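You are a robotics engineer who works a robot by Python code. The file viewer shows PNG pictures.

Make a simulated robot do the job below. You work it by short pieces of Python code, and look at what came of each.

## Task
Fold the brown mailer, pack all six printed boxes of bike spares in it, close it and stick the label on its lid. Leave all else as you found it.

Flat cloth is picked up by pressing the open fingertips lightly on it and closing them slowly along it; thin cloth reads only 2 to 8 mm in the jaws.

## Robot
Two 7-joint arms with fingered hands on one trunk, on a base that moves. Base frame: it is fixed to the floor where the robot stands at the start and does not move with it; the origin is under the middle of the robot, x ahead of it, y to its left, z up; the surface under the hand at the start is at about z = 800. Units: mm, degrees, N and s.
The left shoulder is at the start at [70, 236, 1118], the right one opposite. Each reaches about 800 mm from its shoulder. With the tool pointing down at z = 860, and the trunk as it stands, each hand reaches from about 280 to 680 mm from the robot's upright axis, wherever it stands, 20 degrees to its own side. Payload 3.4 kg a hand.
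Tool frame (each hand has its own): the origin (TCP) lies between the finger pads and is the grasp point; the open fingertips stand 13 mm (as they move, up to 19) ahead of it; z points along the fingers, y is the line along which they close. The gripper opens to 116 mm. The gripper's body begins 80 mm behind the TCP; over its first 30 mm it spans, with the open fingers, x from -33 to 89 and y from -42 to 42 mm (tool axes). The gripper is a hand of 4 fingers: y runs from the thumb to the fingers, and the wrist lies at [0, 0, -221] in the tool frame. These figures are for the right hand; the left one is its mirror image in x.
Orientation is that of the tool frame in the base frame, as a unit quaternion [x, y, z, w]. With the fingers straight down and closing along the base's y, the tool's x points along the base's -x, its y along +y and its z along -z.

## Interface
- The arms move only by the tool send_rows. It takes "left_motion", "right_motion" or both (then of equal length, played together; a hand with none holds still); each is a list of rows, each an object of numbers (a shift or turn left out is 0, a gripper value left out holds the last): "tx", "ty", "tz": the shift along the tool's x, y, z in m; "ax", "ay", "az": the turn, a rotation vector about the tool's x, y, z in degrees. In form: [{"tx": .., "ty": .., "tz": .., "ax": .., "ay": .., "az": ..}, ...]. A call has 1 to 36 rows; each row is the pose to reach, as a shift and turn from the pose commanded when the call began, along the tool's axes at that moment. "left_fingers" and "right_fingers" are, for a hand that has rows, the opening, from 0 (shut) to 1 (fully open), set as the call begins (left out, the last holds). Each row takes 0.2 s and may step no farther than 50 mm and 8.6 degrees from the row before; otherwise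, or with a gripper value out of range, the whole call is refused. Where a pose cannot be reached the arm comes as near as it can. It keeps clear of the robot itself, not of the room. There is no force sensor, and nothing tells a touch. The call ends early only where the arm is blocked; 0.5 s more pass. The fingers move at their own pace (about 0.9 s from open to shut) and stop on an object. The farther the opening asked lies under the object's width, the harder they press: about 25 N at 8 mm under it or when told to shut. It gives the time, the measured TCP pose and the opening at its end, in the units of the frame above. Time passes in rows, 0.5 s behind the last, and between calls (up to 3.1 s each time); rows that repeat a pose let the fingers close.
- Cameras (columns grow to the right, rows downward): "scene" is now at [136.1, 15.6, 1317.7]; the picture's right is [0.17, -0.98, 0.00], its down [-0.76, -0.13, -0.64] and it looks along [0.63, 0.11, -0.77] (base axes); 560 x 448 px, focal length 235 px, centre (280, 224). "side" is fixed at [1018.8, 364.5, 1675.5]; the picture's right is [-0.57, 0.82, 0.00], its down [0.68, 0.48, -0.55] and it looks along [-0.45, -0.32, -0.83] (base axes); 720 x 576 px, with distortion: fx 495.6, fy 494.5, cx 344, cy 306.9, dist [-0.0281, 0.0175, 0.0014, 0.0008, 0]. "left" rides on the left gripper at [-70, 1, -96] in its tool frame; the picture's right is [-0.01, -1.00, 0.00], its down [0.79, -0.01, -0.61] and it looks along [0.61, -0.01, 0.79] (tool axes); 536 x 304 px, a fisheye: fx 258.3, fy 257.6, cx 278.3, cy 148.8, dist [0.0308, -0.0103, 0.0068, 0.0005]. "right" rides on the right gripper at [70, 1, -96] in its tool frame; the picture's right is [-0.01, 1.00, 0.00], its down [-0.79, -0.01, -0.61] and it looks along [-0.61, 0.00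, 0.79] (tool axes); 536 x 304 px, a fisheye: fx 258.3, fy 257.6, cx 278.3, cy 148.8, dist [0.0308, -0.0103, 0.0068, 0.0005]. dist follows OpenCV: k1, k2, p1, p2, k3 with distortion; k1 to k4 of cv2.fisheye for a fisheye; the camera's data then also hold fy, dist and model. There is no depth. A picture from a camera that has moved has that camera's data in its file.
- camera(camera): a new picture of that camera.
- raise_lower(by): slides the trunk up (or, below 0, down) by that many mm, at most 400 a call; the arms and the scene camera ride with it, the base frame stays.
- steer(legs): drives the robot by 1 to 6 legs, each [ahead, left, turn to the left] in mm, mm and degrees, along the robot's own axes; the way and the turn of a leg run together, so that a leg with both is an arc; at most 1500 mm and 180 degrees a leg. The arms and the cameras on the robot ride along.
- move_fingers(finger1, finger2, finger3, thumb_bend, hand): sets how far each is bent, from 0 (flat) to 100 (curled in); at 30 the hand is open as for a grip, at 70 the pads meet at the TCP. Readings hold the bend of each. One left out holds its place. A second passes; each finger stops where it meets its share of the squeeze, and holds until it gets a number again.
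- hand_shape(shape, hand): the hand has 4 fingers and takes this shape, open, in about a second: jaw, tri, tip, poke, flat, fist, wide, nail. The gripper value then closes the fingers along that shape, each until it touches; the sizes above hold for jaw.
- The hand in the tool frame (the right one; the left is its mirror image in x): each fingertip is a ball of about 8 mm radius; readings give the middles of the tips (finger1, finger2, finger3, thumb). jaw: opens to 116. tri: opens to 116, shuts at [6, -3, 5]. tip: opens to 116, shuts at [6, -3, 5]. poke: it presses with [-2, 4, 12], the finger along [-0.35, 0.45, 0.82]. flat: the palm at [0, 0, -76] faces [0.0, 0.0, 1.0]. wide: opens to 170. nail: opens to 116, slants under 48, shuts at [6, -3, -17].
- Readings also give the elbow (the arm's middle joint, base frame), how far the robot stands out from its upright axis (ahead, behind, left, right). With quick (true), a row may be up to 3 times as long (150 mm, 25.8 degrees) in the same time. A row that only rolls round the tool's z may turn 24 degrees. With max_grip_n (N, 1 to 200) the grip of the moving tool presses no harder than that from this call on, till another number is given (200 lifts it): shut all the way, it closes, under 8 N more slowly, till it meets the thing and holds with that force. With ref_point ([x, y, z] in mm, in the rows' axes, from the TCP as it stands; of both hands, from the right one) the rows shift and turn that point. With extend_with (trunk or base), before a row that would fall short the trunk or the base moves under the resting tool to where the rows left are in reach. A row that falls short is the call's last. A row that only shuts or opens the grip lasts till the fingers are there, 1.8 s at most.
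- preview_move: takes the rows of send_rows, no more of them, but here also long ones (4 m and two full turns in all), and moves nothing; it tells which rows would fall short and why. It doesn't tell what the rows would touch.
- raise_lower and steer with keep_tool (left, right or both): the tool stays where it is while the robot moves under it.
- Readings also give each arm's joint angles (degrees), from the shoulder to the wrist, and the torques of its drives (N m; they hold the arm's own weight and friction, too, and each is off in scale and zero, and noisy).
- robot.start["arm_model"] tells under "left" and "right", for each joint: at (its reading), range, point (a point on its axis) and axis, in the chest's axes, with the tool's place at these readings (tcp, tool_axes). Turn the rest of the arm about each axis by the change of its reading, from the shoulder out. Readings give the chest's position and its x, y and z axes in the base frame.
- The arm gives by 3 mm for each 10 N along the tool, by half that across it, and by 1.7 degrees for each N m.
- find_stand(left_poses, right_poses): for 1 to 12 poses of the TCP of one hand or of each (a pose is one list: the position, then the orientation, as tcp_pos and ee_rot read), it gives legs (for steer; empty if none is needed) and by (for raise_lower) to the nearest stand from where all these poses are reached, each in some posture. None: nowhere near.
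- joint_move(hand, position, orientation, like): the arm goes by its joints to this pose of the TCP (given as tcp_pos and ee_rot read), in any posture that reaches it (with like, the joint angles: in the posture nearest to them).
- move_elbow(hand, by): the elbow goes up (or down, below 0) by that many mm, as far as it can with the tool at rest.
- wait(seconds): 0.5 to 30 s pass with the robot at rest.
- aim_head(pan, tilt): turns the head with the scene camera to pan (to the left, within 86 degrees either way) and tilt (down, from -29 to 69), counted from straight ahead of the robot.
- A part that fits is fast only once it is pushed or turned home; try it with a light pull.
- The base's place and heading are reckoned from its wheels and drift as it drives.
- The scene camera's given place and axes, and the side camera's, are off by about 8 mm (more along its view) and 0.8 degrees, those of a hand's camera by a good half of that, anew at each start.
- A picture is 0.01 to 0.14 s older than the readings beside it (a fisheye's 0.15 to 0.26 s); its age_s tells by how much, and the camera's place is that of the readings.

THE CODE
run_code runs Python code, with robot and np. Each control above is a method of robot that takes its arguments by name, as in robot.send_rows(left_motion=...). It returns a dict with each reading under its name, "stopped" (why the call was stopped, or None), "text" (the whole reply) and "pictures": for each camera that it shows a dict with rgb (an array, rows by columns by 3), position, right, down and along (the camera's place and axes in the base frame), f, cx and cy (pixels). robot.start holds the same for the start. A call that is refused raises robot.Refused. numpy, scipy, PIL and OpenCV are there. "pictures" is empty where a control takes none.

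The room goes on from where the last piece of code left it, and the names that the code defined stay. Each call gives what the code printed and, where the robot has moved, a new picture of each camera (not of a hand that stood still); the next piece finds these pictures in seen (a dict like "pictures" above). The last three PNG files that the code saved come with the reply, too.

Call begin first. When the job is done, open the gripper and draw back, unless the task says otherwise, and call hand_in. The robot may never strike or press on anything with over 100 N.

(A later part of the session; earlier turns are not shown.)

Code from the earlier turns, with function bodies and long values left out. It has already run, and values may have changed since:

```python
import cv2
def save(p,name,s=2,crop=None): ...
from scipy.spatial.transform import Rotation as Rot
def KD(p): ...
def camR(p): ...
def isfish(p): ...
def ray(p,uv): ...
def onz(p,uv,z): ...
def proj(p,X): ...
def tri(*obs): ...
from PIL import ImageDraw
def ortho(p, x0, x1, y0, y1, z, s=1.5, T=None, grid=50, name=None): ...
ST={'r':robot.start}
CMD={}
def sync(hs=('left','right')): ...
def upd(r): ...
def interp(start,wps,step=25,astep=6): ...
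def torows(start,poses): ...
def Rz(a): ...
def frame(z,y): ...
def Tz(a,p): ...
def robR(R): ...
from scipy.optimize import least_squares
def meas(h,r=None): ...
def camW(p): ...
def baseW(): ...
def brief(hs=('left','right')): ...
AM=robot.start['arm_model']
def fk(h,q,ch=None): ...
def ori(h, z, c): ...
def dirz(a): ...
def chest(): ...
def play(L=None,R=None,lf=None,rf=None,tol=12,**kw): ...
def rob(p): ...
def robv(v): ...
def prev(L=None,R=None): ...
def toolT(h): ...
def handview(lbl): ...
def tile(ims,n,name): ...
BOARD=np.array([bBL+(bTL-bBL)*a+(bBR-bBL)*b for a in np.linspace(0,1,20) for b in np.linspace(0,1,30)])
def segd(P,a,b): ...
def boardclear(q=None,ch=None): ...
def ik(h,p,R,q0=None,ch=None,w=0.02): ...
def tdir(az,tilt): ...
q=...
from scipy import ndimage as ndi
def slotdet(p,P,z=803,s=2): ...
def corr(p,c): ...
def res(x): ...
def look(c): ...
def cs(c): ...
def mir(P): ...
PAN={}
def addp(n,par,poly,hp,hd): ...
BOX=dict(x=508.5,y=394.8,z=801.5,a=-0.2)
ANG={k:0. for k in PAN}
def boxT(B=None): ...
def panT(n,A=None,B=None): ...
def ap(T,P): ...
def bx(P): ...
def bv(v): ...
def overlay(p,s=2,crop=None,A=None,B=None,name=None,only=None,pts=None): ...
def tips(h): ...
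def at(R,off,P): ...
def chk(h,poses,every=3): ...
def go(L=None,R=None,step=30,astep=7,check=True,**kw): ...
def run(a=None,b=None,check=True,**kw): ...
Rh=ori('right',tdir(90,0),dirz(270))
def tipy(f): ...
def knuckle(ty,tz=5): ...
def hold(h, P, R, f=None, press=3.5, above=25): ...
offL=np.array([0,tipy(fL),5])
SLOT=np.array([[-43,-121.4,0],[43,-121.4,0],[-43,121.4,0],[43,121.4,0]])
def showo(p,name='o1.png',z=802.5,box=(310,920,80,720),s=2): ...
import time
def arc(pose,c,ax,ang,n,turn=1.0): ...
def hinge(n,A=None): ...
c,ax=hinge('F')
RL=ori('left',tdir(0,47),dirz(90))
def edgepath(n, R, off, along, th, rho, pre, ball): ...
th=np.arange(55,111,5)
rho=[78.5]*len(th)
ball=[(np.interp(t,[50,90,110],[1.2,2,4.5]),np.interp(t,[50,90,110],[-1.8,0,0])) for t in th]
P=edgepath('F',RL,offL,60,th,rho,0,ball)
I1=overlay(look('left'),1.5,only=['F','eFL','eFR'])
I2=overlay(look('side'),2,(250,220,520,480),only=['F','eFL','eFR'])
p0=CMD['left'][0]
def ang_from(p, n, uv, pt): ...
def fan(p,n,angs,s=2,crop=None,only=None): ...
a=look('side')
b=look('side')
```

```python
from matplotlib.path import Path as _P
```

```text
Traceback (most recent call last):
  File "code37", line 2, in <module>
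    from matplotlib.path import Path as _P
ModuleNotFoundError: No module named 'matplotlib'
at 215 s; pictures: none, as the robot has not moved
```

```python
def inpoly(P,poly):
    x,y=P[:,0],P[:,1]; ins=np.zeros(len(P),bool)
    for a,b in zip(poly,np.roll(poly,-1,0)):
        c=((a[1]>y)!=(b[1]>y))&(x<(b[0]-a[0])*(y-a[1])/(b[1]-a[1]+1e-12)+a[0]); ins^=c
    return ins
def build_samples():
    S=[]
    for n,p in PAN.items():
        P=p['poly']
        for a,b in zip(P,np.roll(P,-1,0)):
            L=np.linalg.norm(b-a)
            if L<9: continue
            d=(b-a)/L; nn=np.array([d[1],-d[0],0])
            for t in np.arange(4,L-3,6.):
                q=a+d*t
                if inpoly((q+nn*1.)[None],P)[0]: nn=-nn
                nb=[m for m in PAN if m!=n and inpoly((q+nn*1.2)[None],PAN[m]['poly'])[0]]
                kind='edge';cre=None
                if nb:
                    if PAN[nb[0]]['par']==n: continue
                    if PAN[n]['par']==nb[0]: kind='crease';cre=n
                    else: kind='cut'
                if n=='F' and abs(q[1])<12 and q[0]<-150: continue
                S.append((n,q,d,kind))
    for x,y,_ in SLOT:
        for t in np.arange(-14,15,3.5): S.append(('base',np.array([x+t,y,0]),np.array([1.,0,0]),'slot'))
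        for t in (-16.5,16.5):
            S.append(('base',np.array([x+t,y,0]),np.array([0.,1,0]),'edge'))
    return S
SAMP=build_samples(); SN=np.array([s_[0] for s_ in SAMP]); SP=np.array([s_[1] for s_ in SAMP]); SD=np.array([s_[2] for s_ in SAMP]); SK=np.array([s_[3] for s_ in SAMP])
def allT(A,B):
    T={}
    def g(n):
        if n not in T:
            p=PAN[n]
            if p['par'] is None: T[n]=boxT(B)
            else:
                R=Rot.from_rotvec(p['hd']*np.radians(A[n])).as_matrix(); M=np.eye(4);M[:3,:3]=R;M[:3,3]=p['hp']-R@p['hp']; T[n]=g(p['par'])@M
        return T[n]
    for n in PAN: g(n)
    return T
def worldS(T,idx=None):
    X=np.zeros_like(SP);D=np.zeros_like(SP)
    for n in PAN:
        m=SN==n; X[m]=ap(T[n],SP[m]); D[m]=SD[m]@T[n][:3,:3].T
    return X,D
def visible(p,T,X):
    o=np.array(p['position']); v=((X-o)@camR(p)[:,2])>10
    for n in PAN:
        Ti=np.linalg.inv(T[n]); ol=ap(Ti,o); Xl=ap(Ti,X); den=ol[2]-Xl[:,2]; t=ol[2]/np.where(abs(den)<1e-9,1e-9,den)
        H=ol+(Xl-ol)*t[:,None]; dist=np.linalg.norm(Xl-H,axis=1)
        v&=~((t>0)&(t<1)&(dist>3)&(SN!=n)&inpoly(H,PAN[n]['poly']))
    return v
def matches(p,A,B,rng,only=None):
    T=allT(A,B);X,D=worldS(T); v=visible(p,T,X)
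    v&=~((SK=='crease')&np.array([abs(A[n])<35 for n in SN]))
    v&=~((SK=='cut')&np.array([abs(A[n])+abs(A[PAN[n]['par'] or 'base'])<10 for n in SN]))
    if only: v&=np.isin(SN,only)
    uv=proj(p,X); tg=proj(p,X+D)-uv; tg/=np.linalg.norm(tg,axis=1)[:,None]+1e-9; nr=np.c_[-tg[:,1],tg[:,0]]
    H,W=p['rgb'].shape[:2]; v&=(uv[:,0]>rng+3)&(uv[:,0]<W-rng-4)&(uv[:,1]>rng+3)&(uv[:,1]<H-rng-4)
    idx=np.nonzero(v)[0]
    if not len(idx): return idx,uv[idx],nr[idx],np.zeros(0)
    im=p['rgb'].astype(np.float32); ts=np.arange(-rng-2,rng+2.01,.25)
    prof=0
    for o in (-1.2,0,1.2):
        Q=(uv[idx,None]+tg[idx,None]*o+nr[idx,None]*ts[None,:,None]).astype(np.float32); prof=prof+cv2.remap(im,Q[...,0],Q[...,1],cv2.INTER_LINEAR)/3
    warm=((prof[...,0]-prof[...,2])/(prof.sum(2)+30))>0.03
    g=ndi.gaussian_filter1d(prof.mean(2),2,axis=1); gr=np.abs(np.gradient(g,axis=1))*4
    rd=np.clip(ndi.gaussian_filter1d(g,4,axis=1,order=2),0,None)*40
    sc=np.where((SK[idx]=='slot')[:,None],rd,gr)*np.exp(-.5*(ts/(rng*1.2))**2); sc[:,:8]=0; sc[:,-8:]=0
    k=sc.argmax(1); st=sc.max(1); ok=(warm.mean(1)>0.85)&(st>3.5)
    return idx[ok],(uv[idx]+nr[idx]*ts[k][:,None])[ok],nr[idx][ok],np.clip(st[ok]/12,.3,1)
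def fit(pics,keys,rngs=(8,5,3,2),only=None,apply=True,verbose=True):
    A=dict(ANG);B=dict(BOX)
    def setx(x):
        for k,v in zip(keys,x): (B if k in B else A)[k]=float(v)
    x=np.array([(B if k in B else A)[k] for k in keys],float); x0=x.copy()
    for rng in rngs:
        setx(x); M=[matches(p,A,B,rng,only) for p in pics]
        def f(x):
            setx(x); X,_=worldS(allT(A,B)); e=[((proj(p,X[i])-u)*n).sum(1)*w for p,(i,u,n,w) in zip(pics,M) if len(i)]
            return np.r_[np.concatenate(e),(x-x0)*0.02]
        s=least_squares(f,x,loss='cauchy',f_scale=max(.7,rng/4),max_nfev=15); x=s.x
    setx(x)
    if verbose: print('fit',{k:round(float(v),1) for k,v in zip(keys,x)},'n',[len(m[0]) for m in M],'med %.2f'%np.median(abs(s.fun)))
    if apply: ANG.update(A);BOX.update(B)
    return x
def scan(pics,k,vals,only):
    A=dict(ANG); out=[]
    for v in vals:
        A[k]=v; out.append(sum(matches(p,A,BOX,1.5,only)[3].sum() for p in pics))
    out=ndi.gaussian_filter1d(np.array(out),.7); ANG[k]=float(vals[out.argmax()]); return ANG[k]
t0=time.time()
for c in ('left','right','side','scene'): fit([cs(c)],['x','y','a'],apply=False)
fit([cs(c) for c in ('left','right','side','scene')],['x','y','a','F','eFL','eFR'],apply=False); print(time.time()-t0)
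```

```text
fit {'x': 514.7, 'y': 393.4, 'a': -1.2} n [278] med 0.31
fit {'x': 513.4, 'y': 394.3, 'a': -0.8} n [180] med 0.29
fit {'x': 512.8, 'y': 393.7, 'a': -0.9} n [406] med 0.47
fit {'x': 513.9, 'y': 394.5, 'a': -1.2} n [398] med 0.25
fit {'x': 512.7, 'y': 393.9, 'a': -1.0, 'F': 71.5, 'eFL': 2.8, 'eFR': -1.0} n [276, 176, 406, 400] med 0.26
0.6329071521759033
at 215 s; pictures: none, as the robot has not moved
```

```python
CAMS=('left','right','side','scene')
fit([cs(c) for c in CAMS],['x','y','a','F'])
go(R=[([640,240,1010],ori('right',[0,0,-1],dirz(270)))],rf=1)
def pinch_pose(h,n,pt,inward,cam):
    # TCP at blank point pt of panel n; fingers along blank direction 'inward', camera on blank direction 'cam'
    T=panT(n); return ap(T,[*pt,0]),ori(h,T[:3,:3]@np.array([*inward,0.]),T[:3,:3]@np.array([*cam,0.]))
P,R=pinch_pose('left','F',(-81-57,0),(1,0),(0,1)); zz=R.apply([0,0,1])
go(L=[(P-zz*80,R),(P,R)],lf=0.4,step=20); brief(['left'])
play(L=[CMD['left']]*2,lf=0,max_grip_n=15); brief(['left']); print(ST['r']['left_fingertips'])
overlay(look('left'),2,name='a.png')
```

```text
fit {'x': 512.7, 'y': 393.9, 'a': -1.0, 'F': 71.5} n [276, 181, 407, 398] med 0.26
l p [414.6 394.6 854.8] err [ 0.9 -1.  -0.8] rerr 0.2 open 46.3 q [  58.   47.  -89.  124.   51.  -68. -151.] elb [  67.  512. 1107.]
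t 220.4 base [229.5  61.4  50.2] chestz 1216.5
l p [414.6 394.9 854.5] err [ 0.9 -0.7 -1.1] rerr 0.2 open 0.0 q [  58.   47.  -89.  124.   51.  -68. -151.] elb [  67.  512. 1107.]
t 223.0 base [229.5  61.4  50.2] chestz 1216.5
[[-18.8, 7.2, 4.1], [19.5, 6.7, 3.9], [19.4, -7.3, 3.7], [-19.2, -5.9, 3.7]]
at 223 s; pictures: scene, right, left, side, a.png
```

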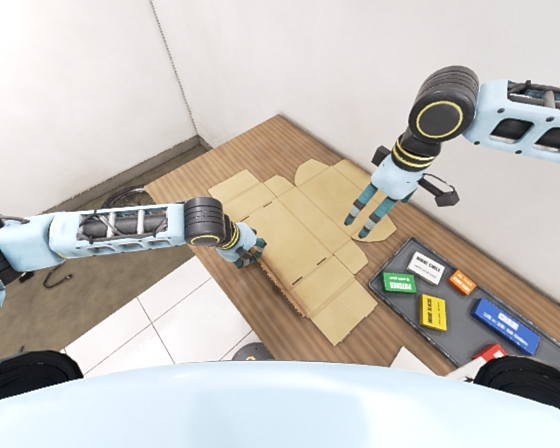

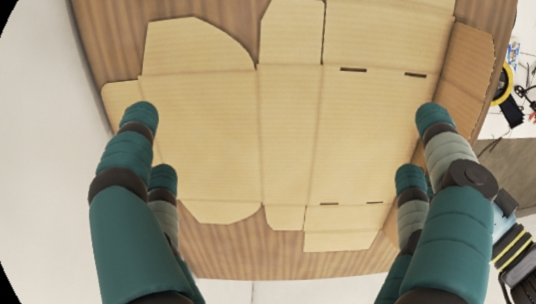

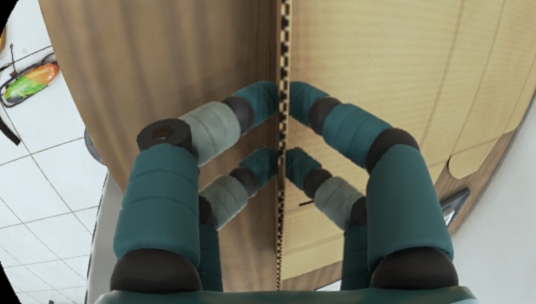

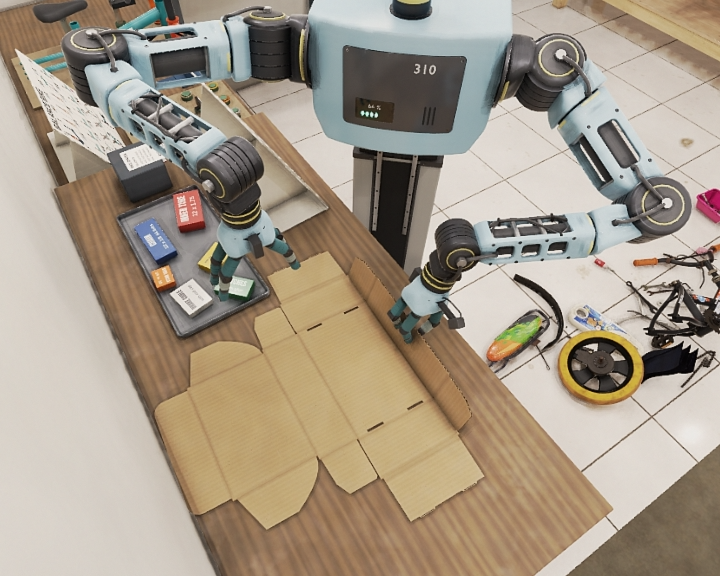

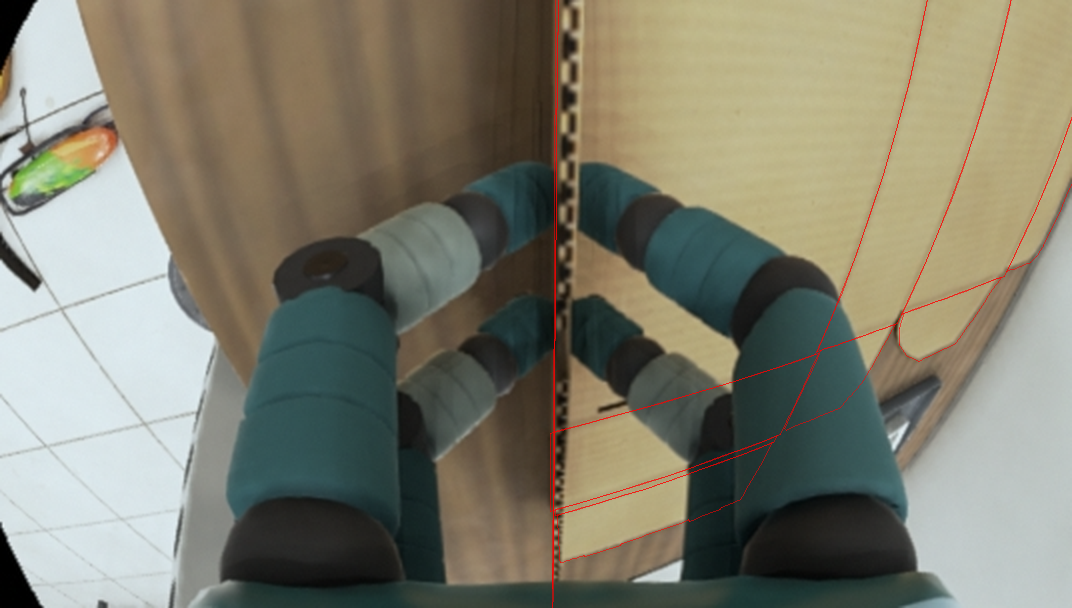

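```python
def carry(h,wps,dz=2,step=10,astep=3):
    T0=boxT(); p,R=CMD[h]; pl=ap(np.linalg.inv(T0),p); Rl=Rz(-BOX['a'])*R
    cur=np.array([BOX['x'],BOX['y'],BOX['a']]); out=[]
    for w in wps:
        w=np.array(w,float); n=int(max(1,np.ceil(np.linalg.norm((w-cur)[:2])/step),np.ceil(abs(w-cur)[2]/astep)))
        for i in range(1,n+1):
            c=cur+(w-cur)*i/n; out.append((ap(Tz(c[2],[c[0],c[1],BOX['z']+dz]),pl),Rz(c[2])*Rl))
        cur=w
    out.append((out[-1][0]-[0,0,dz],out[-1][1]))
    run(**{('a' if h=='left' else 'b'):out}); BOX.update(x=cur[0],y=cur[1],a=cur[2])
def fitall(keys,cams=CAMS,**kw):
    pics=[look(c) for c in cams]; fit(pics,keys,**kw); return {p['name']:p for p in pics}
carry('left',[(485,415,-1),(470,460,0),(470,460,25)])
PP=fitall(['x','y','a'],('side','scene'),rngs=(12,8,5,3,2))
carry('left',[(470,460,50),(485,437,50)]); brief(['left'])
PP=fitall(['x','y','a','F'],rngs=(12,8,5,3,2))
overlay(PP['side'],1.6,(120,180,620,576),name='a.png')
```

```text
fit {'x': 469.4, 'y': 460.7, 'a': 25.4} n [369, 366] med 0.45
l p [422.2 360.4 855.1] err [ 0.5 -0.8 -0.5] rerr 0.5 open 0.0 q [ 50.  30. -86. 124.  33. -95. -91.] elb [ 129.  485. 1061.]
t 230.2 base [229.5  61.4  50.2] chestz 1216.5
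fit {'x': 481.5, 'y': 440.4, 'a': 52.5, 'F': 72.8} n [161, 323, 352, 311] med 0.47
at 230 s; pictures: scene, left, side, a.png
```

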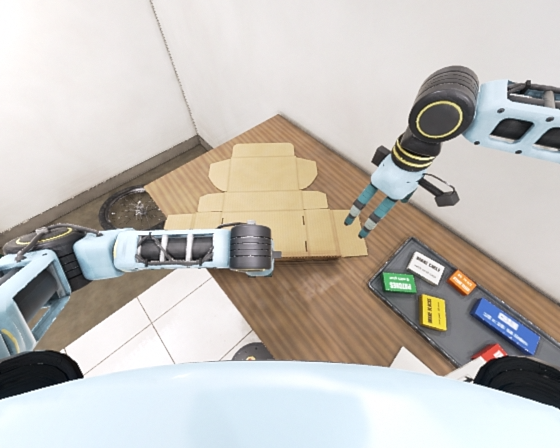

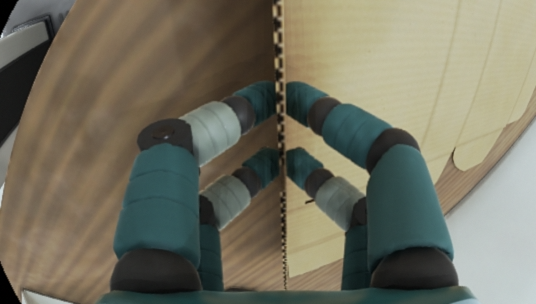

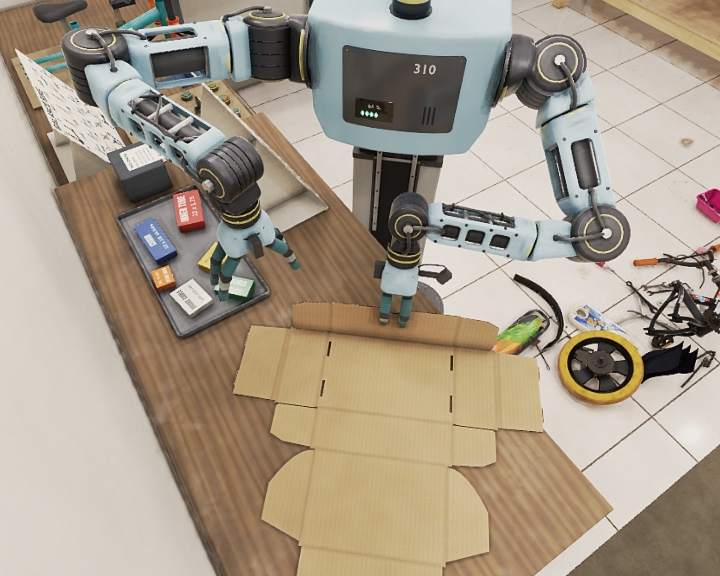

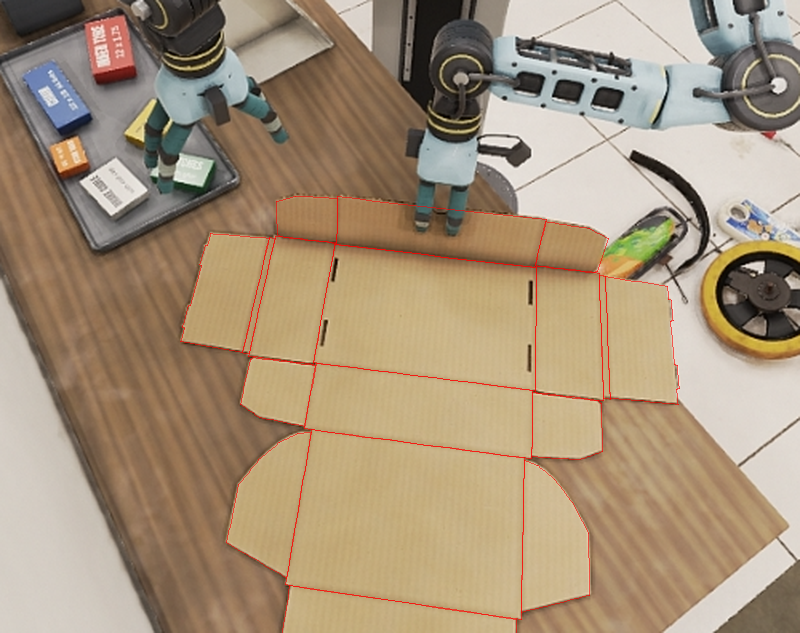

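```python
carry('left',[(450,430,72),(420,420,88)]); brief(['left'])
PP=fitall(['x','y','a','F'],rngs=(12,8,5,3,2))
fit(list(PP.values()),['SL','IL','eBL','flL','eFL','eFR'],apply=False)
overlay(PP['side'],1.6,(120,180,720,576),name='a.png')
```

```text
l p [417.7 321.  853.6] err [ 0.3  0.3 -2. ] rerr 0.3 open 0.0 q [  46.   16.  -86.  116.   32. -111.  -54.] elb [ 179.  445. 1031.]
t 233.3 base [229.5  61.4  50.2] chestz 1220.0
fit {'x': 422.3, 'y': 419.3, 'a': 86.8, 'F': 72.6} n [155, 245, 343, 250] med 0.44
fit {'SL': -1.0, 'IL': 39.1, 'eBL': -0.4, 'flL': 3.6, 'eFL': 2.1, 'eFR': 0.7} n [154, 252, 343, 270] med 0.50
at 233 s; pictures: scene, left, side, a.png
```

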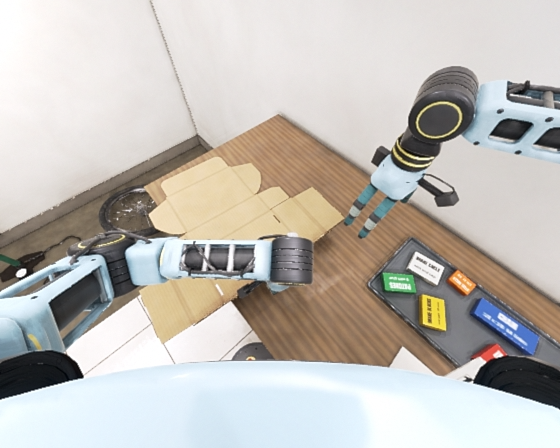

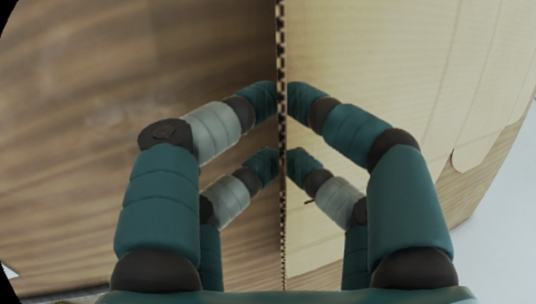

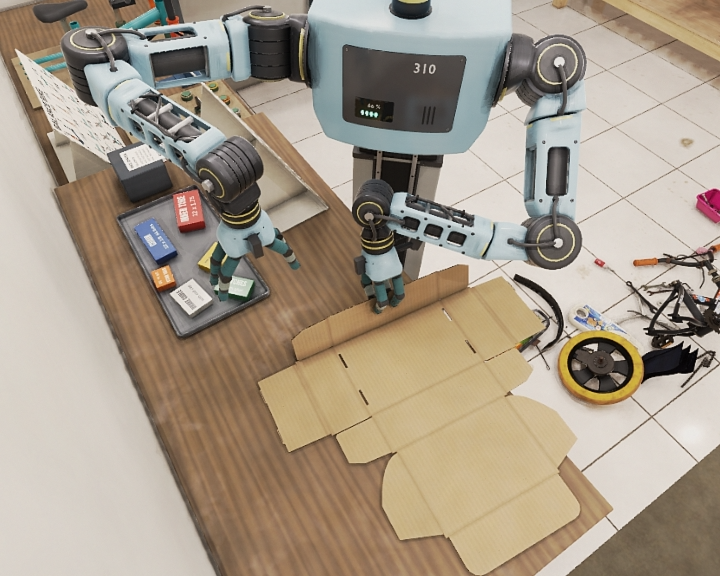

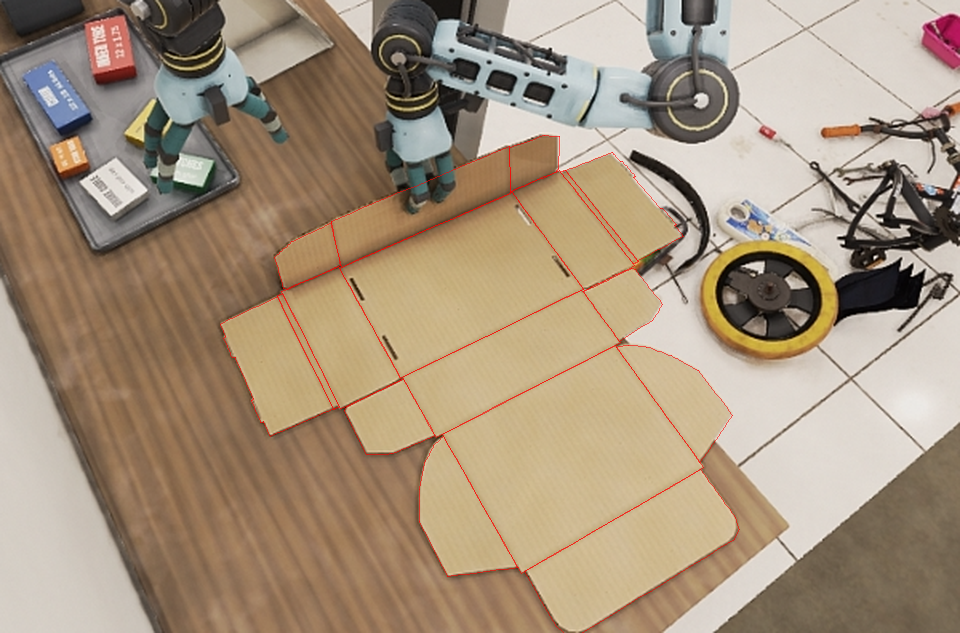

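```python
def hand_spheres(h,f,tipsT=None):
    S=[];G=[]
    ty=max(tipy(f),6); k=knuckle(ty)
    for x in (-19,19):
        for sg in (-1,1):
            t=np.array([x,sg*ty,5]);kk=np.array([x,sg*k[0],k[1]]);b=np.array([x,sg*26,-76])
            for u in np.linspace(0,1,7): S.append([*(t+(kk-t)*u),8+2.5*u]);G.append('tip' if u<.2 else 'dist')
            for u in np.linspace(0,1,6)[1:]: S.append([*(kk+(b-kk)*u),10.5]);G.append('prox')
    for x in (-21,0,21):
        for y in (-30,-10,10,30):
            for z in (-88,-108): S.append([x,y,z,12]);G.append('palm')
    for z in (-135,-160,-185): S.append([0,0,z,36]);G.append('wrist')
    S.append([0,0,-221,52]);G.append('wrist')
    sg=1 if h=='right' else -1
    for x,y,z,r_ in ((76,-9,-100,15),(76,9,-100,15),(55,0,-112,10),(40,0,-118,10)): S.append([sg*x,y,z,r_]);G.append('cam')
    return np.array(S,float),np.array(G)
def pandist(X,T,n):
    L=ap(np.linalg.inv(T),X); P=PAN[n]['poly']; Q=np.c_[L[:,:2],np.zeros(len(L))]
    d=np.min([segd(Q,a,b) for a,b in zip(P,np.roll(P,-1,0))],axis=0); d[inpoly(L,P)]=0
    return np.hypot(d,L[:,2])-1.3
def tabdist(X):
    e=317-0.051*(X[:,1]-440)   # front edge of the table
    dx=np.maximum(e-X[:,0],0); dz=np.maximum(np.maximum(X[:,2]-799.5,765-X[:,2]),0); return np.hypot(dx,dz)
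OTHER={}
def clear(h,pose,f,A=None,B=None,q=None,skip=(),top=3,other=None):
    S,G=hand_spheres(h,f); X=pose[1].apply(S[:,:3])+pose[0]; r_=S[:,3]
    if q is not None:
        pts=fk(h,q)[2]; E=np.r_[np.linspace(pts[5],pts[3],8)[1:],np.linspace(pts[3],pts[1],6)]; X=np.r_[X,E]; r_=np.r_[r_,np.full(7,44),np.full(6,52)]; G=np.r_[G,['arm']*13]
    T=allT(A or ANG,B or BOX); out=[]
    D={n:pandist(X,T[n],n)-r_ for n in PAN}; D['table']=tabdist(X)-r_; D['wall']=(915-0.051*(X[:,1]-100)-X[:,0])-r_
    D['board']=np.linalg.norm(X[:,None]-BOARD[None,::3],axis=2).min(1)-r_
    if other:
        S2,_=hand_spheres('left' if h=='right' else 'right',other[1]); X2=other[0][1].apply(S2[:,:3])+other[0][0]
        D['hand']=(np.linalg.norm(X[:,None]-X2[None],axis=2)-S2[None,:,3]).min(1)-r_
    for n,d in D.items():
        d=d.copy()
        for s_ in skip:
            if s_[0]==n: d[np.isin(G,s_[1:])]=999
        out.append((round(float(d.min())),n,str(G[d.argmin()])))
    return sorted(out)[:top]
def survey(h,poses,f,As=None,every=3,skip=(),other=None,q0=None):
    q=np.array(q0 if q0 is not None else ST['r'][h+'_joint angles'],float)
    for i in sorted(set(list(range(0,len(poses),every))+[len(poses)-1])):
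        q,e1,e2=ik(h,*poses[i],q); print(i,'e %.1f %.1f'%(e1,e2),q.round(0),clear(h,poses[i],f,As[i] if As else None,q=q,skip=skip,other=other))
    return q
carry('left',[(402,420,92)])
play(L=[CMD['left']]*2,lf=0.4); p,R=CMD['left']; go(L=[(p-R.apply([0,0,70]),R)])
PP=fitall(['x','y','a','F'])
go(L=[([230,480,960],ori('left',tdir(20,45),dirz(110)))])
hold('right',bx([-20,-70,0]),ori('right',[0,0,-1],bv([-1,0,0])),f=0.2,above=130); brief()
P,R=pinch_pose('left','lid',(197,118),(0,-1),(1,0)); zz=R.apply([0,0,1])
path=interp(CMD['left'],[(P-zz*110+[0,0,30],R),(P-zz*80,R),(P,R)],25,7)
q=survey('left',path,0.3,every=4)
c,ax=hinge('B'); pa=arc((P,R),c,ax,130,26); As=[dict(ANG,B=5*(i+1)) for i in range(26)]
survey('left',pa,0.0,As,every=5,skip=[('lid','tip','dist'),('flL','tip','dist')],q0=q)
```

```text
fit {'x': 400.9, 'y': 420.8, 'a': 92.4, 'F': 71.7} n [168, 267, 357, 191] med 0.48
Traceback (most recent call last):
  File "code42", line 50, in <module>
    go(L=[([230,480,960],ori('left',tdir(20,45),dirz(110)))])
    ~~^^^^^^^^^^^^^^^^^^^^^^^^^^^^^^^^^^^^^^^^^^^^^^^^^^^^^^^
  File "code26", line 13, in go
    return run(a,b,check,**kw)
  File "code26", line 19, in run
    if w[0]>2 or w[1]>1.5 or cl<20: raise RuntimeError('plan fails %s %s clear %.0f q %s'%(h,np.round(w,1),cl,q.round(0)))
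                                    ^^^^^^^^^^^^^^^^^^^^^^^^^^^^^^^^^^^^^^^^^^^^^^^^^^^^^^^^^^^^^^^^^^^^^^^^^^^^^^^^^^^^^^
RuntimeError: plan fails left [40.  14.3] clear 1000000000 q [  22.  120.  -69.  143.   62.    5. -165.]
at 237 s; pictures: scene, left, side
```

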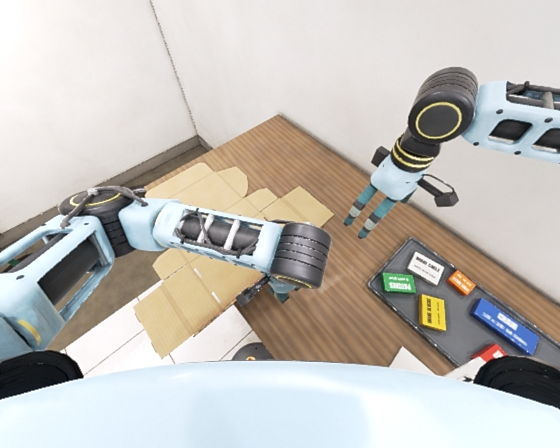

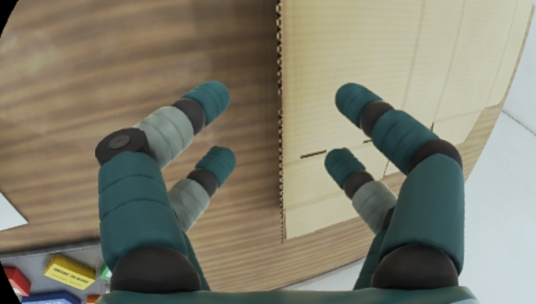

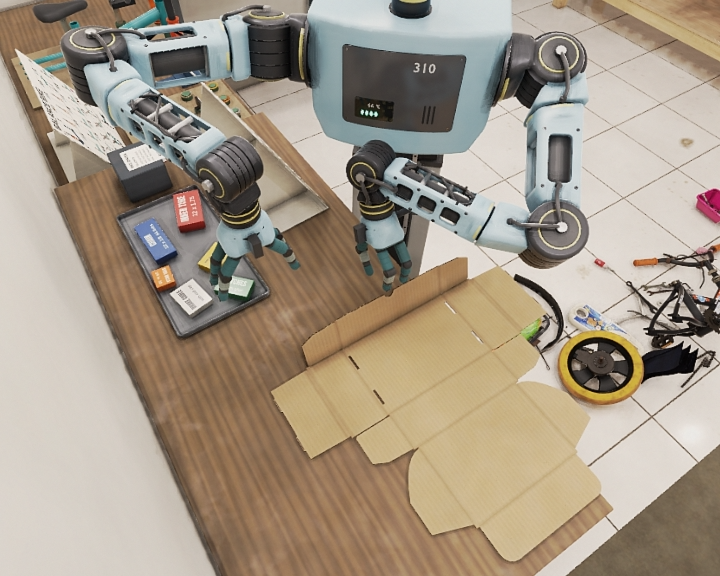

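```python
rng_=np.random.default_rng(0)
def iks(h,p,R,n=14):
    rg=np.array(AM[h]['range']); out=[]
    for i in range(n):
        q0=rg[:,0]+(rg[:,1]-rg[:,0])*rng_.uniform(.15,.85,7); q,e1,e2=ik(h,p,R,q0,w=0.003)
        if e1<1 and e2<.5 and not any(np.abs(q-o).max()<25 for o in out): out.append(q)
    return out
c,ax=hinge('B')
for cam in (1,-1):
  for dirv in ((0,-1),(-0.35,-1)):
    P,R=pinch_pose('left','lid',(197,118),dirv,(cam,0)); pa=arc((P,R),c,ax,130,13)
    print('cam',cam,dirv)
    for q in iks('left',P,R,8):
        q1=q.copy(); w=0; m6=999
        for ps in pa: q1,e1,e2=ik('left',*ps,q1); w=max(w,e1,e2*3)
        print('  ',q.round(0),'->',q1.round(0),'err %.1f'%w,'elb',fk('left',q)[2][3].round(0),fk('left',q1)[2][3].round(0))
brief()
```

```text
cam 1 (0, -1)
   [  21.   54.  -73.   52.   26.   70. -151.] -> [ -45.   66.  -19.  113. -157.  -44. -123.] err 65.9 elb [ -18.  448. 1054.] [-137.  367. 1117.]
   [  25.    0.   81.   52. -130.  109. -122.] -> [ -45.   66.  -19.  113. -157.  -44. -123.] err 65.9 elb [146. 371. 975.] [-137.  367. 1117.]
   [  -2.   28.    6.   52.  -48.   76. -123.] -> [ -45.   66.  -19.  113. -157.  -44. -123.] err 65.9 elb [  7. 361. 981.] [-137.  367. 1117.]
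   [   2.   16.   29.   52.  -74.   86. -117.] -> [ -45.   66.  -19.  113. -157.  -44. -123.] err 65.9 elb [ 49. 346. 964.] [-137.  367. 1117.]
   [  38.   54. -106.   52. -132.  -76.   21.] -> [  27.   80. -102.  113. -127.  -57. -145.] err 0.0 elb [   3.  473. 1073.] [ -90.  453. 1152.]
cam 1 (-0.35, -1)
cam -1 (0, -1)
   [  10.    7.   49.   52.   84.  -96. -116.] -> [ -45.   66.  -19.  113.   23.   44. -123.] err 65.8 elb [ 91. 346. 961.] [-137.  367. 1117.]
   [  8.  49. -44.  52.   4.  68.  38.] -> [-51.  41.   1. 113. -19.  43. -90.] err 0.0 elb [ -26.  420. 1032.] [-136.  266. 1071.]
   [ 29.  55. -89.  52.  37.  73.  25.] -> [  11.   80.  -84.  113.   50.   55. -143.] err 0.0 elb [  -9.  461. 1064.] [ -98.  443. 1148.]
   [  14.   52.  -59.   52. -163.  -69. -148.] -> [ -65.  146.   28.  143. -163.   64. -171.] err 200.4 elb [ -23.  436. 1045.] [ 130.  523. 1297.]
   [  54.   13.  144.   52.  -30. -114. -153.] -> [ -45.   66.  -19.  113.   23.   44. -123.] err 65.8 elb [ 163.  464. 1049.] [-137.  367. 1117.]
   [   1.   18.   25.   52.  111.  -84. -118.] -> [ -45.   66.  -19.  113.   23.   44. -123.] err 65.8 elb [ 41. 347. 966.] [-137.  367. 1117.]
cam -1 (-0.35, -1)
l p [407.3 299.4 920.1] err [ 1.   0.2 -1.9] rerr 0.3 open 45.8 q [  62.   12.  -90.  123.   53. -115.  -34.] elb [ 224.  469. 1096.]
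r p [ 639.6  240.9 1009.4] err [-0.4  0.9 -0.6] rerr 0.2 open 115.7 q [ 104.   58. -104.  122.   96.  -85.  -67.] elb [ 728.  -50. 1257.]
t 237.1 base [229.5  61.4  50.2] chestz 1221.6
at 237 s; pictures: none, as the robot has not moved
```

```python
def jpath(h,qs,n=None):
    q0=np.array(ST['r'][h+'_joint angles'],float); out=[]; ch=chest()
    p0,R0,_=fk(h,q0,ch); dp=CMD[h][0]-p0
    for q1 in qs:
        m=n or int(max(2,np.abs(q1-q0).max()/4))
        for i in range(1,m+1):
            q=q0+(q1-q0)*i/m; p,R,_=fk(h,q,ch); out.append((p,R,q))
        q0=q1
    N=len(out); return [(p+dp*(1-(i+1)/N),R) for i,(p,R,q) in enumerate(out)],[o[2] for o in out]
def densify(h,poses,step=40,astep=8): return interp(CMD[h],poses,step,astep)
P,R=pinch_pose('left','lid',(238,119),(0,-1),(-1,0)); zz=R.apply([0,0,1])
qa,e1,e2=ik('left',P-zz*95+[0,0,70],R,[29,55,-89,52,37,73,25]); print(qa,e1,e2)
qb,e1,e2=ik('left',P-zz*95,R,qa); print(qb,e1,e2)
poses,qs=jpath('left',[qa,qb])
for i in range(0,len(poses),4): print(i,poses[i][0].round(0),qs[i].round(0),clear('left',poses[i],0.4,q=qs[i]))
q=survey('left',interp((P-zz*95,R),[(P,R)],25),0.3,every=1,q0=qb)
pa=arc((P,R),c,ax,130,26); As=[dict(ANG,B=5*(i+1)) for i in range(26)]
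Rr=ori('right',[0,0,-1],bv([-1,0,0]))
survey('left',pa,0.0,As,every=5,skip=[('lid','tip','dist'),('flL','tip','dist')],q0=q)
```

```text
[ 29.56  70.68 -89.27  57.05  35.77  81.21  31.86] 0.002037011292441122 0.0006054141945878681
[ 25.51  42.94 -88.51  11.91  36.35  97.07  39.04] 1.1464110346421468 0.48289256648741447
0 [413. 298. 911.] [  62.   14.  -90.  122.   53. -111.  -33.] [(31, 'F', 'tip'), (90, 'table', 'tip'), (100, 'eFR', 'tip')]
4 [443. 300. 871.] [ 59.  18. -90. 116.  52. -95. -28.] [(-4, 'F', 'tip'), (54, 'table', 'tip'), (58, 'base', 'tip')]
8 [471. 314. 838.] [ 56.  23. -90. 111.  50. -79. -22.] [(-7, 'F', 'tip'), (17, 'base', 'tip'), (18, 'table', 'tip')]
12 [494. 341. 809.] [ 54.  28. -90. 106.  49. -63. -17.] [(-10, 'F', 'prox'), (-8, 'base', 'dist'), (-8, 'table', 'tip')]
16 [507. 380. 787.] [ 51.  33. -90. 100.  47. -47. -11.] [(-14, 'F', 'cam'), (-11, 'base', 'prox'), (-10, 'table', 'dist')]
20 [508. 427. 770.] [ 48.  37. -90.  95.  46. -31.  -6.] [(-11, 'base', 'prox'), (-10, 'table', 'dist'), (-8, 'SR', 'dist')]
24 [495. 479. 760.] [ 46.  42. -90.  89.  44. -15.  -1.] [(-13, 'B', 'palm'), (-12, 'table', 'palm'), (-9, 'base', 'palm')]
28 [466. 530. 757.] [ 43.  47. -90.  84.  43.   1.   5.] [(-15, 'table', 'cam'), (-13, 'B', 'palm'), (-11, 'base', 'cam')]
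32 [424. 576. 764.] [ 40.  52. -90.  79.  42.  17.  10.] [(-16, 'B', 'wrist'), (-15, 'table', 'cam'), (-12, 'lid', 'wrist')]
36 [372. 613. 779.] [ 38.  56. -89.  73.  40.  33.  16.] [(-17, 'flL', 'wrist'), (-11, 'B', 'cam'), (-10, 'lid', 'palm')]
40 [311. 638. 802.] [ 35.  61. -89.  68.  39.  49.  21.] [(-8, 'eBL', 'cam'), (-8, 'table', 'tip'), (-5, 'flL', 'palm')]
44 [245. 650. 833.] [ 32.  66. -89.  62.  37.  65.  26.] [(-9, 'flL', 'tip'), (16, 'lid', 'tip'), (34, 'eBL', 'cam')]
48 [177. 650. 871.] [ 30.  71. -89.  57.  36.  81.  32.] [(36, 'flL', 'tip'), (73, 'eBL', 'tip'), (90, 'lid', 'tip')]
52 [175. 659. 841.] [ 28.  61. -89.  41.  36.  87.  34.] [(18, 'flL', 'tip'), (73, 'eBL', 'tip'), (84, 'lid', 'tip')]
56 [175. 657. 817.] [ 27.  51. -89.  24.  36.  93.  37.] [(21, 'flL', 'tip'), (73, 'eBL', 'tip'), (81, 'IL', 'cam')]
0 e 0.0 0.0 [ 27.  45. -89.  20.  36.  92.  37.] [(16, 'flL', 'tip'), (61, 'eBL', 'tip'), (63, 'lid', 'tip')]
1 e 0.0 0.0 [ 29.  47. -89.  27.  35.  87.  35.] [(16, 'flL', 'tip'), (42, 'lid', 'tip'), (52, 'eBL', 'cam')]
2 e 0.0 0.0 [ 31.  47. -89.  30.  35.  83.  34.] [(16, 'flL', 'tip'), (23, 'lid', 'tip'), (30, 'eBL', 'cam')]
3 e 0.0 0.0 [ 32.  46. -89.  32.  35.  80.  34.] [(11, 'flL', 'palm'), (12, 'eBL', 'cam'), (16, 'lid', 'tip')]
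0 e 0.0 0.0 [ 32.  51. -88.  41.  34.  76.  27.] [(11, 'flL', 'palm'), (12, 'eBL', 'cam'), (22, 'table', 'tip')]
5 e 0.0 0.0 [ 32.  70. -84.  72.  34.  64.  -2.] [(11, 'flL', 'palm'), (12, 'eBL', 'cam'), (45, 'lid', 'prox')]
10 e 0.0 0.0 [ 30.  83. -82.  95.  39.  56. -34.] [(11, 'flL', 'palm'), (12, 'eBL', 'cam'), (45, 'lid', 'prox')]
15 e 0.0 0.0 [ 28.  91. -85. 112.  45.  53. -71.] [(11, 'flL', 'palm'), (12, 'eBL', 'cam'), (45, 'lid', 'prox')]
20 e 0.0 0.0 [  24.   92.  -90.  123.   51.   52. -111.] [(11, 'flL', 'palm'), (12, 'eBL', 'cam'), (45, 'lid', 'prox')]
25 e 0.0 0.0 [  18.   85.  -94.  123.   54.   54. -150.] [(11, 'flL', 'palm'), (12, 'eBL', 'cam'), (40, 'IL', 'cam')]
at 237 s; pictures: none, as the robot has not moved
```

```python
go(L=[([380,380,1000],ori('left',tdir(90,10),dirz(182)))])
r=upd(robot.raise_lower(by=-25)); sync()
go(L=[([300,620,1020],ori('left',tdir(90,25),dirz(200)))]); brief()
P,R=pinch_pose('left','lid',(232,119),(0,-1),(-1,0)); zz=R.apply([0,0,1])
qa,e1,e2=ik('left',P-zz*90+[0,0,220],R,[29,70,-89,70,37,73,25]); print(qa,e1,e2)
poses,qs=jpath('left',[qa])
for i in range(0,len(poses),5): print(i,poses[i][0].round(0),qs[i].round(0),clear('left',poses[i],0.4,q=qs[i],top=1))
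```

```text
l p [ 299.9  621.9 1016.9] err [-0.1  1.9 -3.1] rerr 0.4 open 46.0 q [ 87.  67. -84. 121.  66. -95. -70.] elb [  -5.  522. 1199.]
r p [640.  241.2 983.4] err [ 0.3  1.4 -1.5] rerr 0.1 open 115.7 q [ 104.   58. -104.  122.   95.  -84.  -67.] elb [ 728.  -52. 1235.]
t 242.5 base [229.5  61.4  50.2] chestz 1201.7
[ 34.1  102.04 -78.76  94.7   33.06  67.49  41.06] 0.005108585396710036 0.002614413398888939
0 [ 307.  626. 1013.] [ 86.  68. -83. 121.  66. -91. -67.] [(182, 'lid', 'tip')]
5 [332. 658. 985.] [ 79.  72. -83. 117.  61. -71. -53.] [(156, 'lid', 'tip')]
10 [342. 690. 970.] [ 73.  77. -82. 114.  57. -50. -39.] [(141, 'lid', 'tip')]
15 [338. 716. 966.] [ 66.  81. -82. 111.  53. -30. -25.] [(127, 'lid', 'tip')]
20 [321. 731. 970.] [ 59.  85. -81. 107.  49. -10. -12.] [(125, 'lid', 'tip')]
25 [294. 731. 979.] [ 53.  90. -80. 104.  45.  11.   2.] [(126, 'flL', 'dist')]
30 [260. 713. 991.] [ 46.  94. -80. 101.  41.  31.  16.] [(130, 'flL', 'dist')]
35 [ 220.  679. 1007.] [ 39.  99. -79.  97.  36.  51.  30.] [(144, 'flL', 'dist')]
at 243 s; pictures: scene, right, left, side
```

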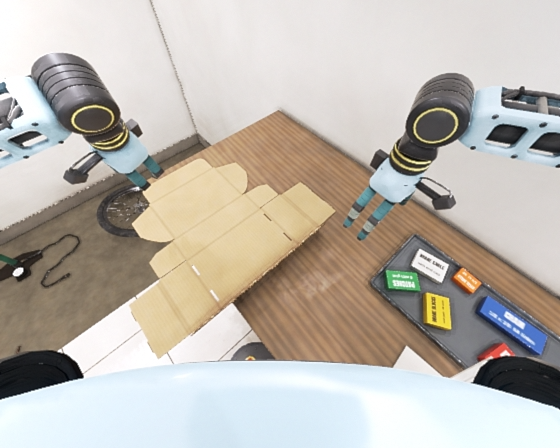

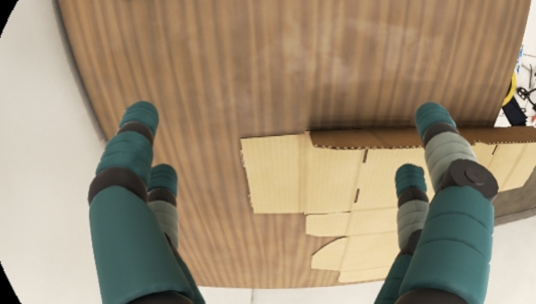

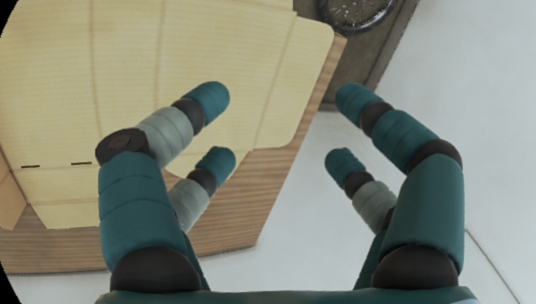

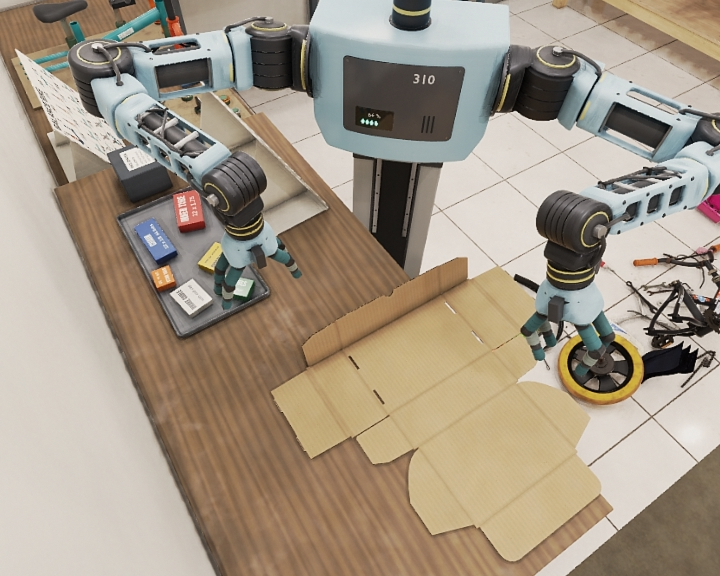

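```python
PP=fitall(['x','y','a','F'])
run(densify('left',poses),check=False); brief(['left'])
Rr=ori('right',[0,0,-1],bv([0,-1,0]))
hold('right',bx([0,-65,0]),Rr,f=0.3,above=130); brief(['right'])
P,R=pinch_pose('left','lid',(232,119),(0,-1),(-1,0)); zz=R.apply([0,0,1])
go(L=[(P-zz*90+[0,0,100],R),(P-zz*90,R)],lf=0.3,step=20); brief(['left'])
overlay(look('left'),2,name='a.png')
```

```text
fit {'x': 401.6, 'y': 420.6, 'a': 92.5, 'F': 71.0} n [142, 269, 336, 356] med 0.46
l p [ 182.2  643.8 1019.2] err [-0.1 -0.1 -2.3] rerr 0.3 open 46.0 q [ 45. 103. -87.  96.  30.  66.  44.] elb [-132.  422. 1219.]
t 251.5 base [229.5  61.4  50.2] chestz 1195.9
r p [465.8 424.7 816.2] err [-0.7  1.3  4.2] rerr 0.2 open 35.9 q [  82.    2. -108.   78.   86.  -70. -145.] elb [ 615.  181. 1142.]
t 258.3 base [229.5  61.4  50.2] chestz 1190.8
l p [180.8 642.4 799.8] err [-1.8 -0.7 -1.7] rerr 0.4 open 34.3 q [ 29.  62. -94.  47.  39.  85.  30.] elb [ -35.  467. 1057.]
t 260.9 base [229.5  61.4  50.2] chestz 1190.6
at 261 s; pictures: scene, right, left, side, a.png
```

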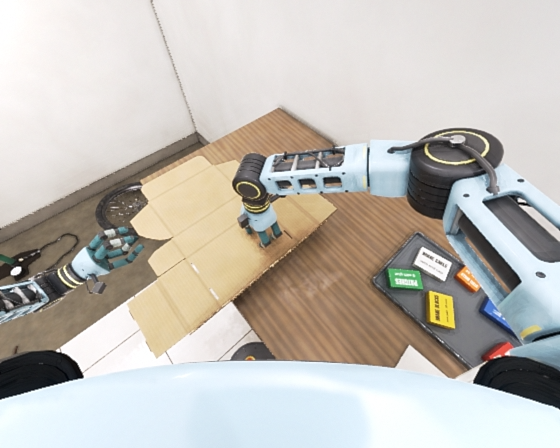

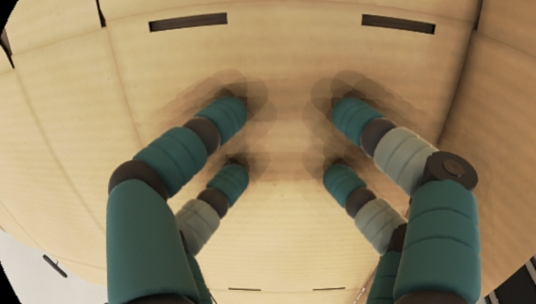

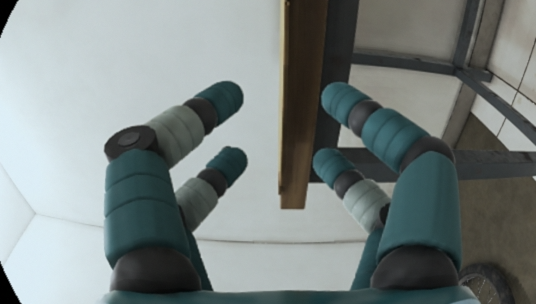

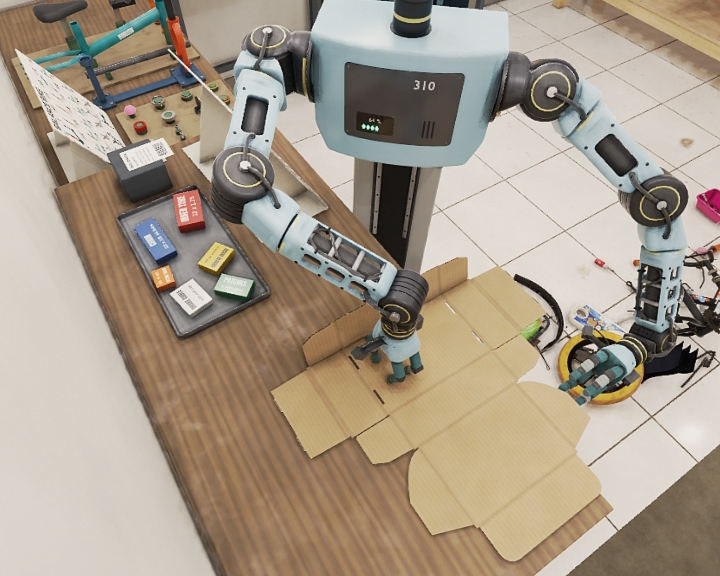

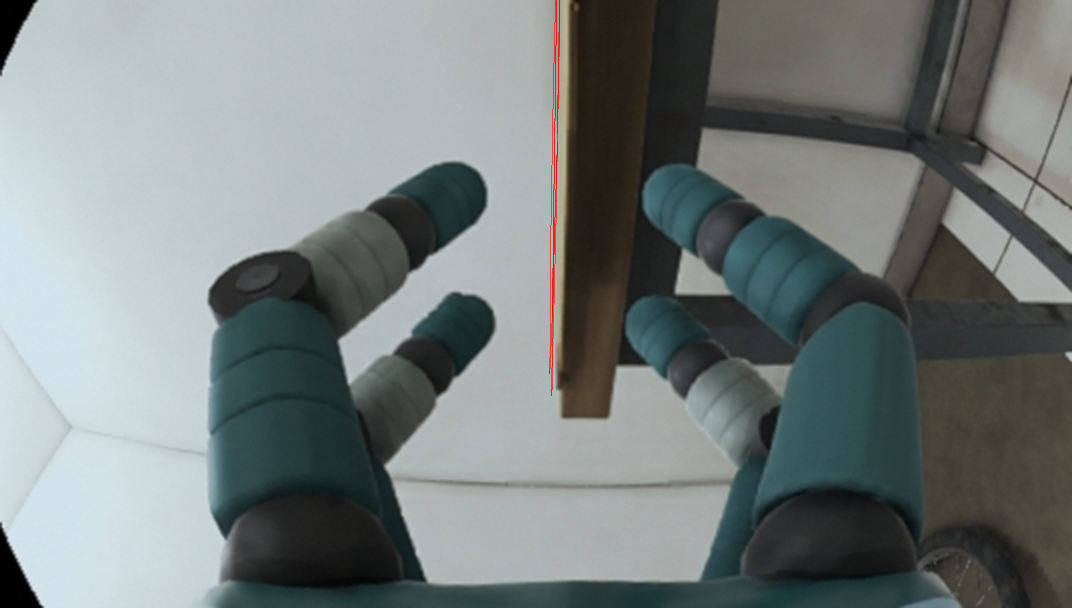

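```python
go(L=[(P,R)],step=15); play(L=[CMD['left']]*2,lf=0,max_grip_n=25); brief(['left'])
c,ax=hinge('B')
run(arc(CMD['left'],c,ax,30,10)); ANG['B']=30; brief(['left'])
PP=fitall(['x','y','a','B','lid','flL'],('right','side','scene'))
I1=overlay(PP['side'],1.5,(250,220,680,576))
if abs(ANG['B']-30)<8 and abs(ANG['lid'])<10:
    run(arc(CMD['left'],c,ax,58,14)); ANG['B']+=58; brief()
    PP=fitall(['x','y','a','B','lid','flL'],('right','side','scene'))
tile([I1,overlay(PP['side'],1.5,(250,220,680,576))],2,'a.png')
```

```text
l p [272.1 647.3 799.9] err [-0.4  0.2 -1.6] rerr 0.2 open 0.0 q [ 37.  59. -97.  54.  40.  73.  28.] elb [ -11.  481. 1055.]
t 265.0 base [229.5  61.4  50.2] chestz 1189.5
l p [275.  625.8 875.9] err [ 1.5 -1.1 -1.1] rerr 0.2 open 0.0 q [ 38.  77. -91.  83.  38.  61.  -4.] elb [ -71.  472. 1119.]
t 267.6 base [229.5  61.4  50.2] chestz 1189.6
fit {'x': 400.5, 'y': 419.9, 'a': 92.5, 'B': 27.9, 'lid': 3.8, 'flL': 2.3} n [92, 352, 263] med 0.51
l p [277.3 504.2 951.2] err [-1.6  2.7 -1.2] rerr 0.6 open 0.0 q [ 34.  98. -92. 122.  47.  50. -81.] elb [-123.  435. 1195.]
r p [464.2 424.4 816.1] err [-2.3  1.   4.1] rerr 0.3 open 34.7 q [  82.    2. -108.   78.   86.  -70. -145.] elb [ 613.  181. 1144.]
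t 271.1 base [229.5  61.4  50.2] chestz 1189.8
fit {'x': 398.4, 'y': 418.2, 'a': 93.2, 'B': 82.8, 'lid': 6.4, 'flL': -4.8} n [111, 321, 260] med 0.51
at 271 s; pictures: scene, left, side, a.png
```

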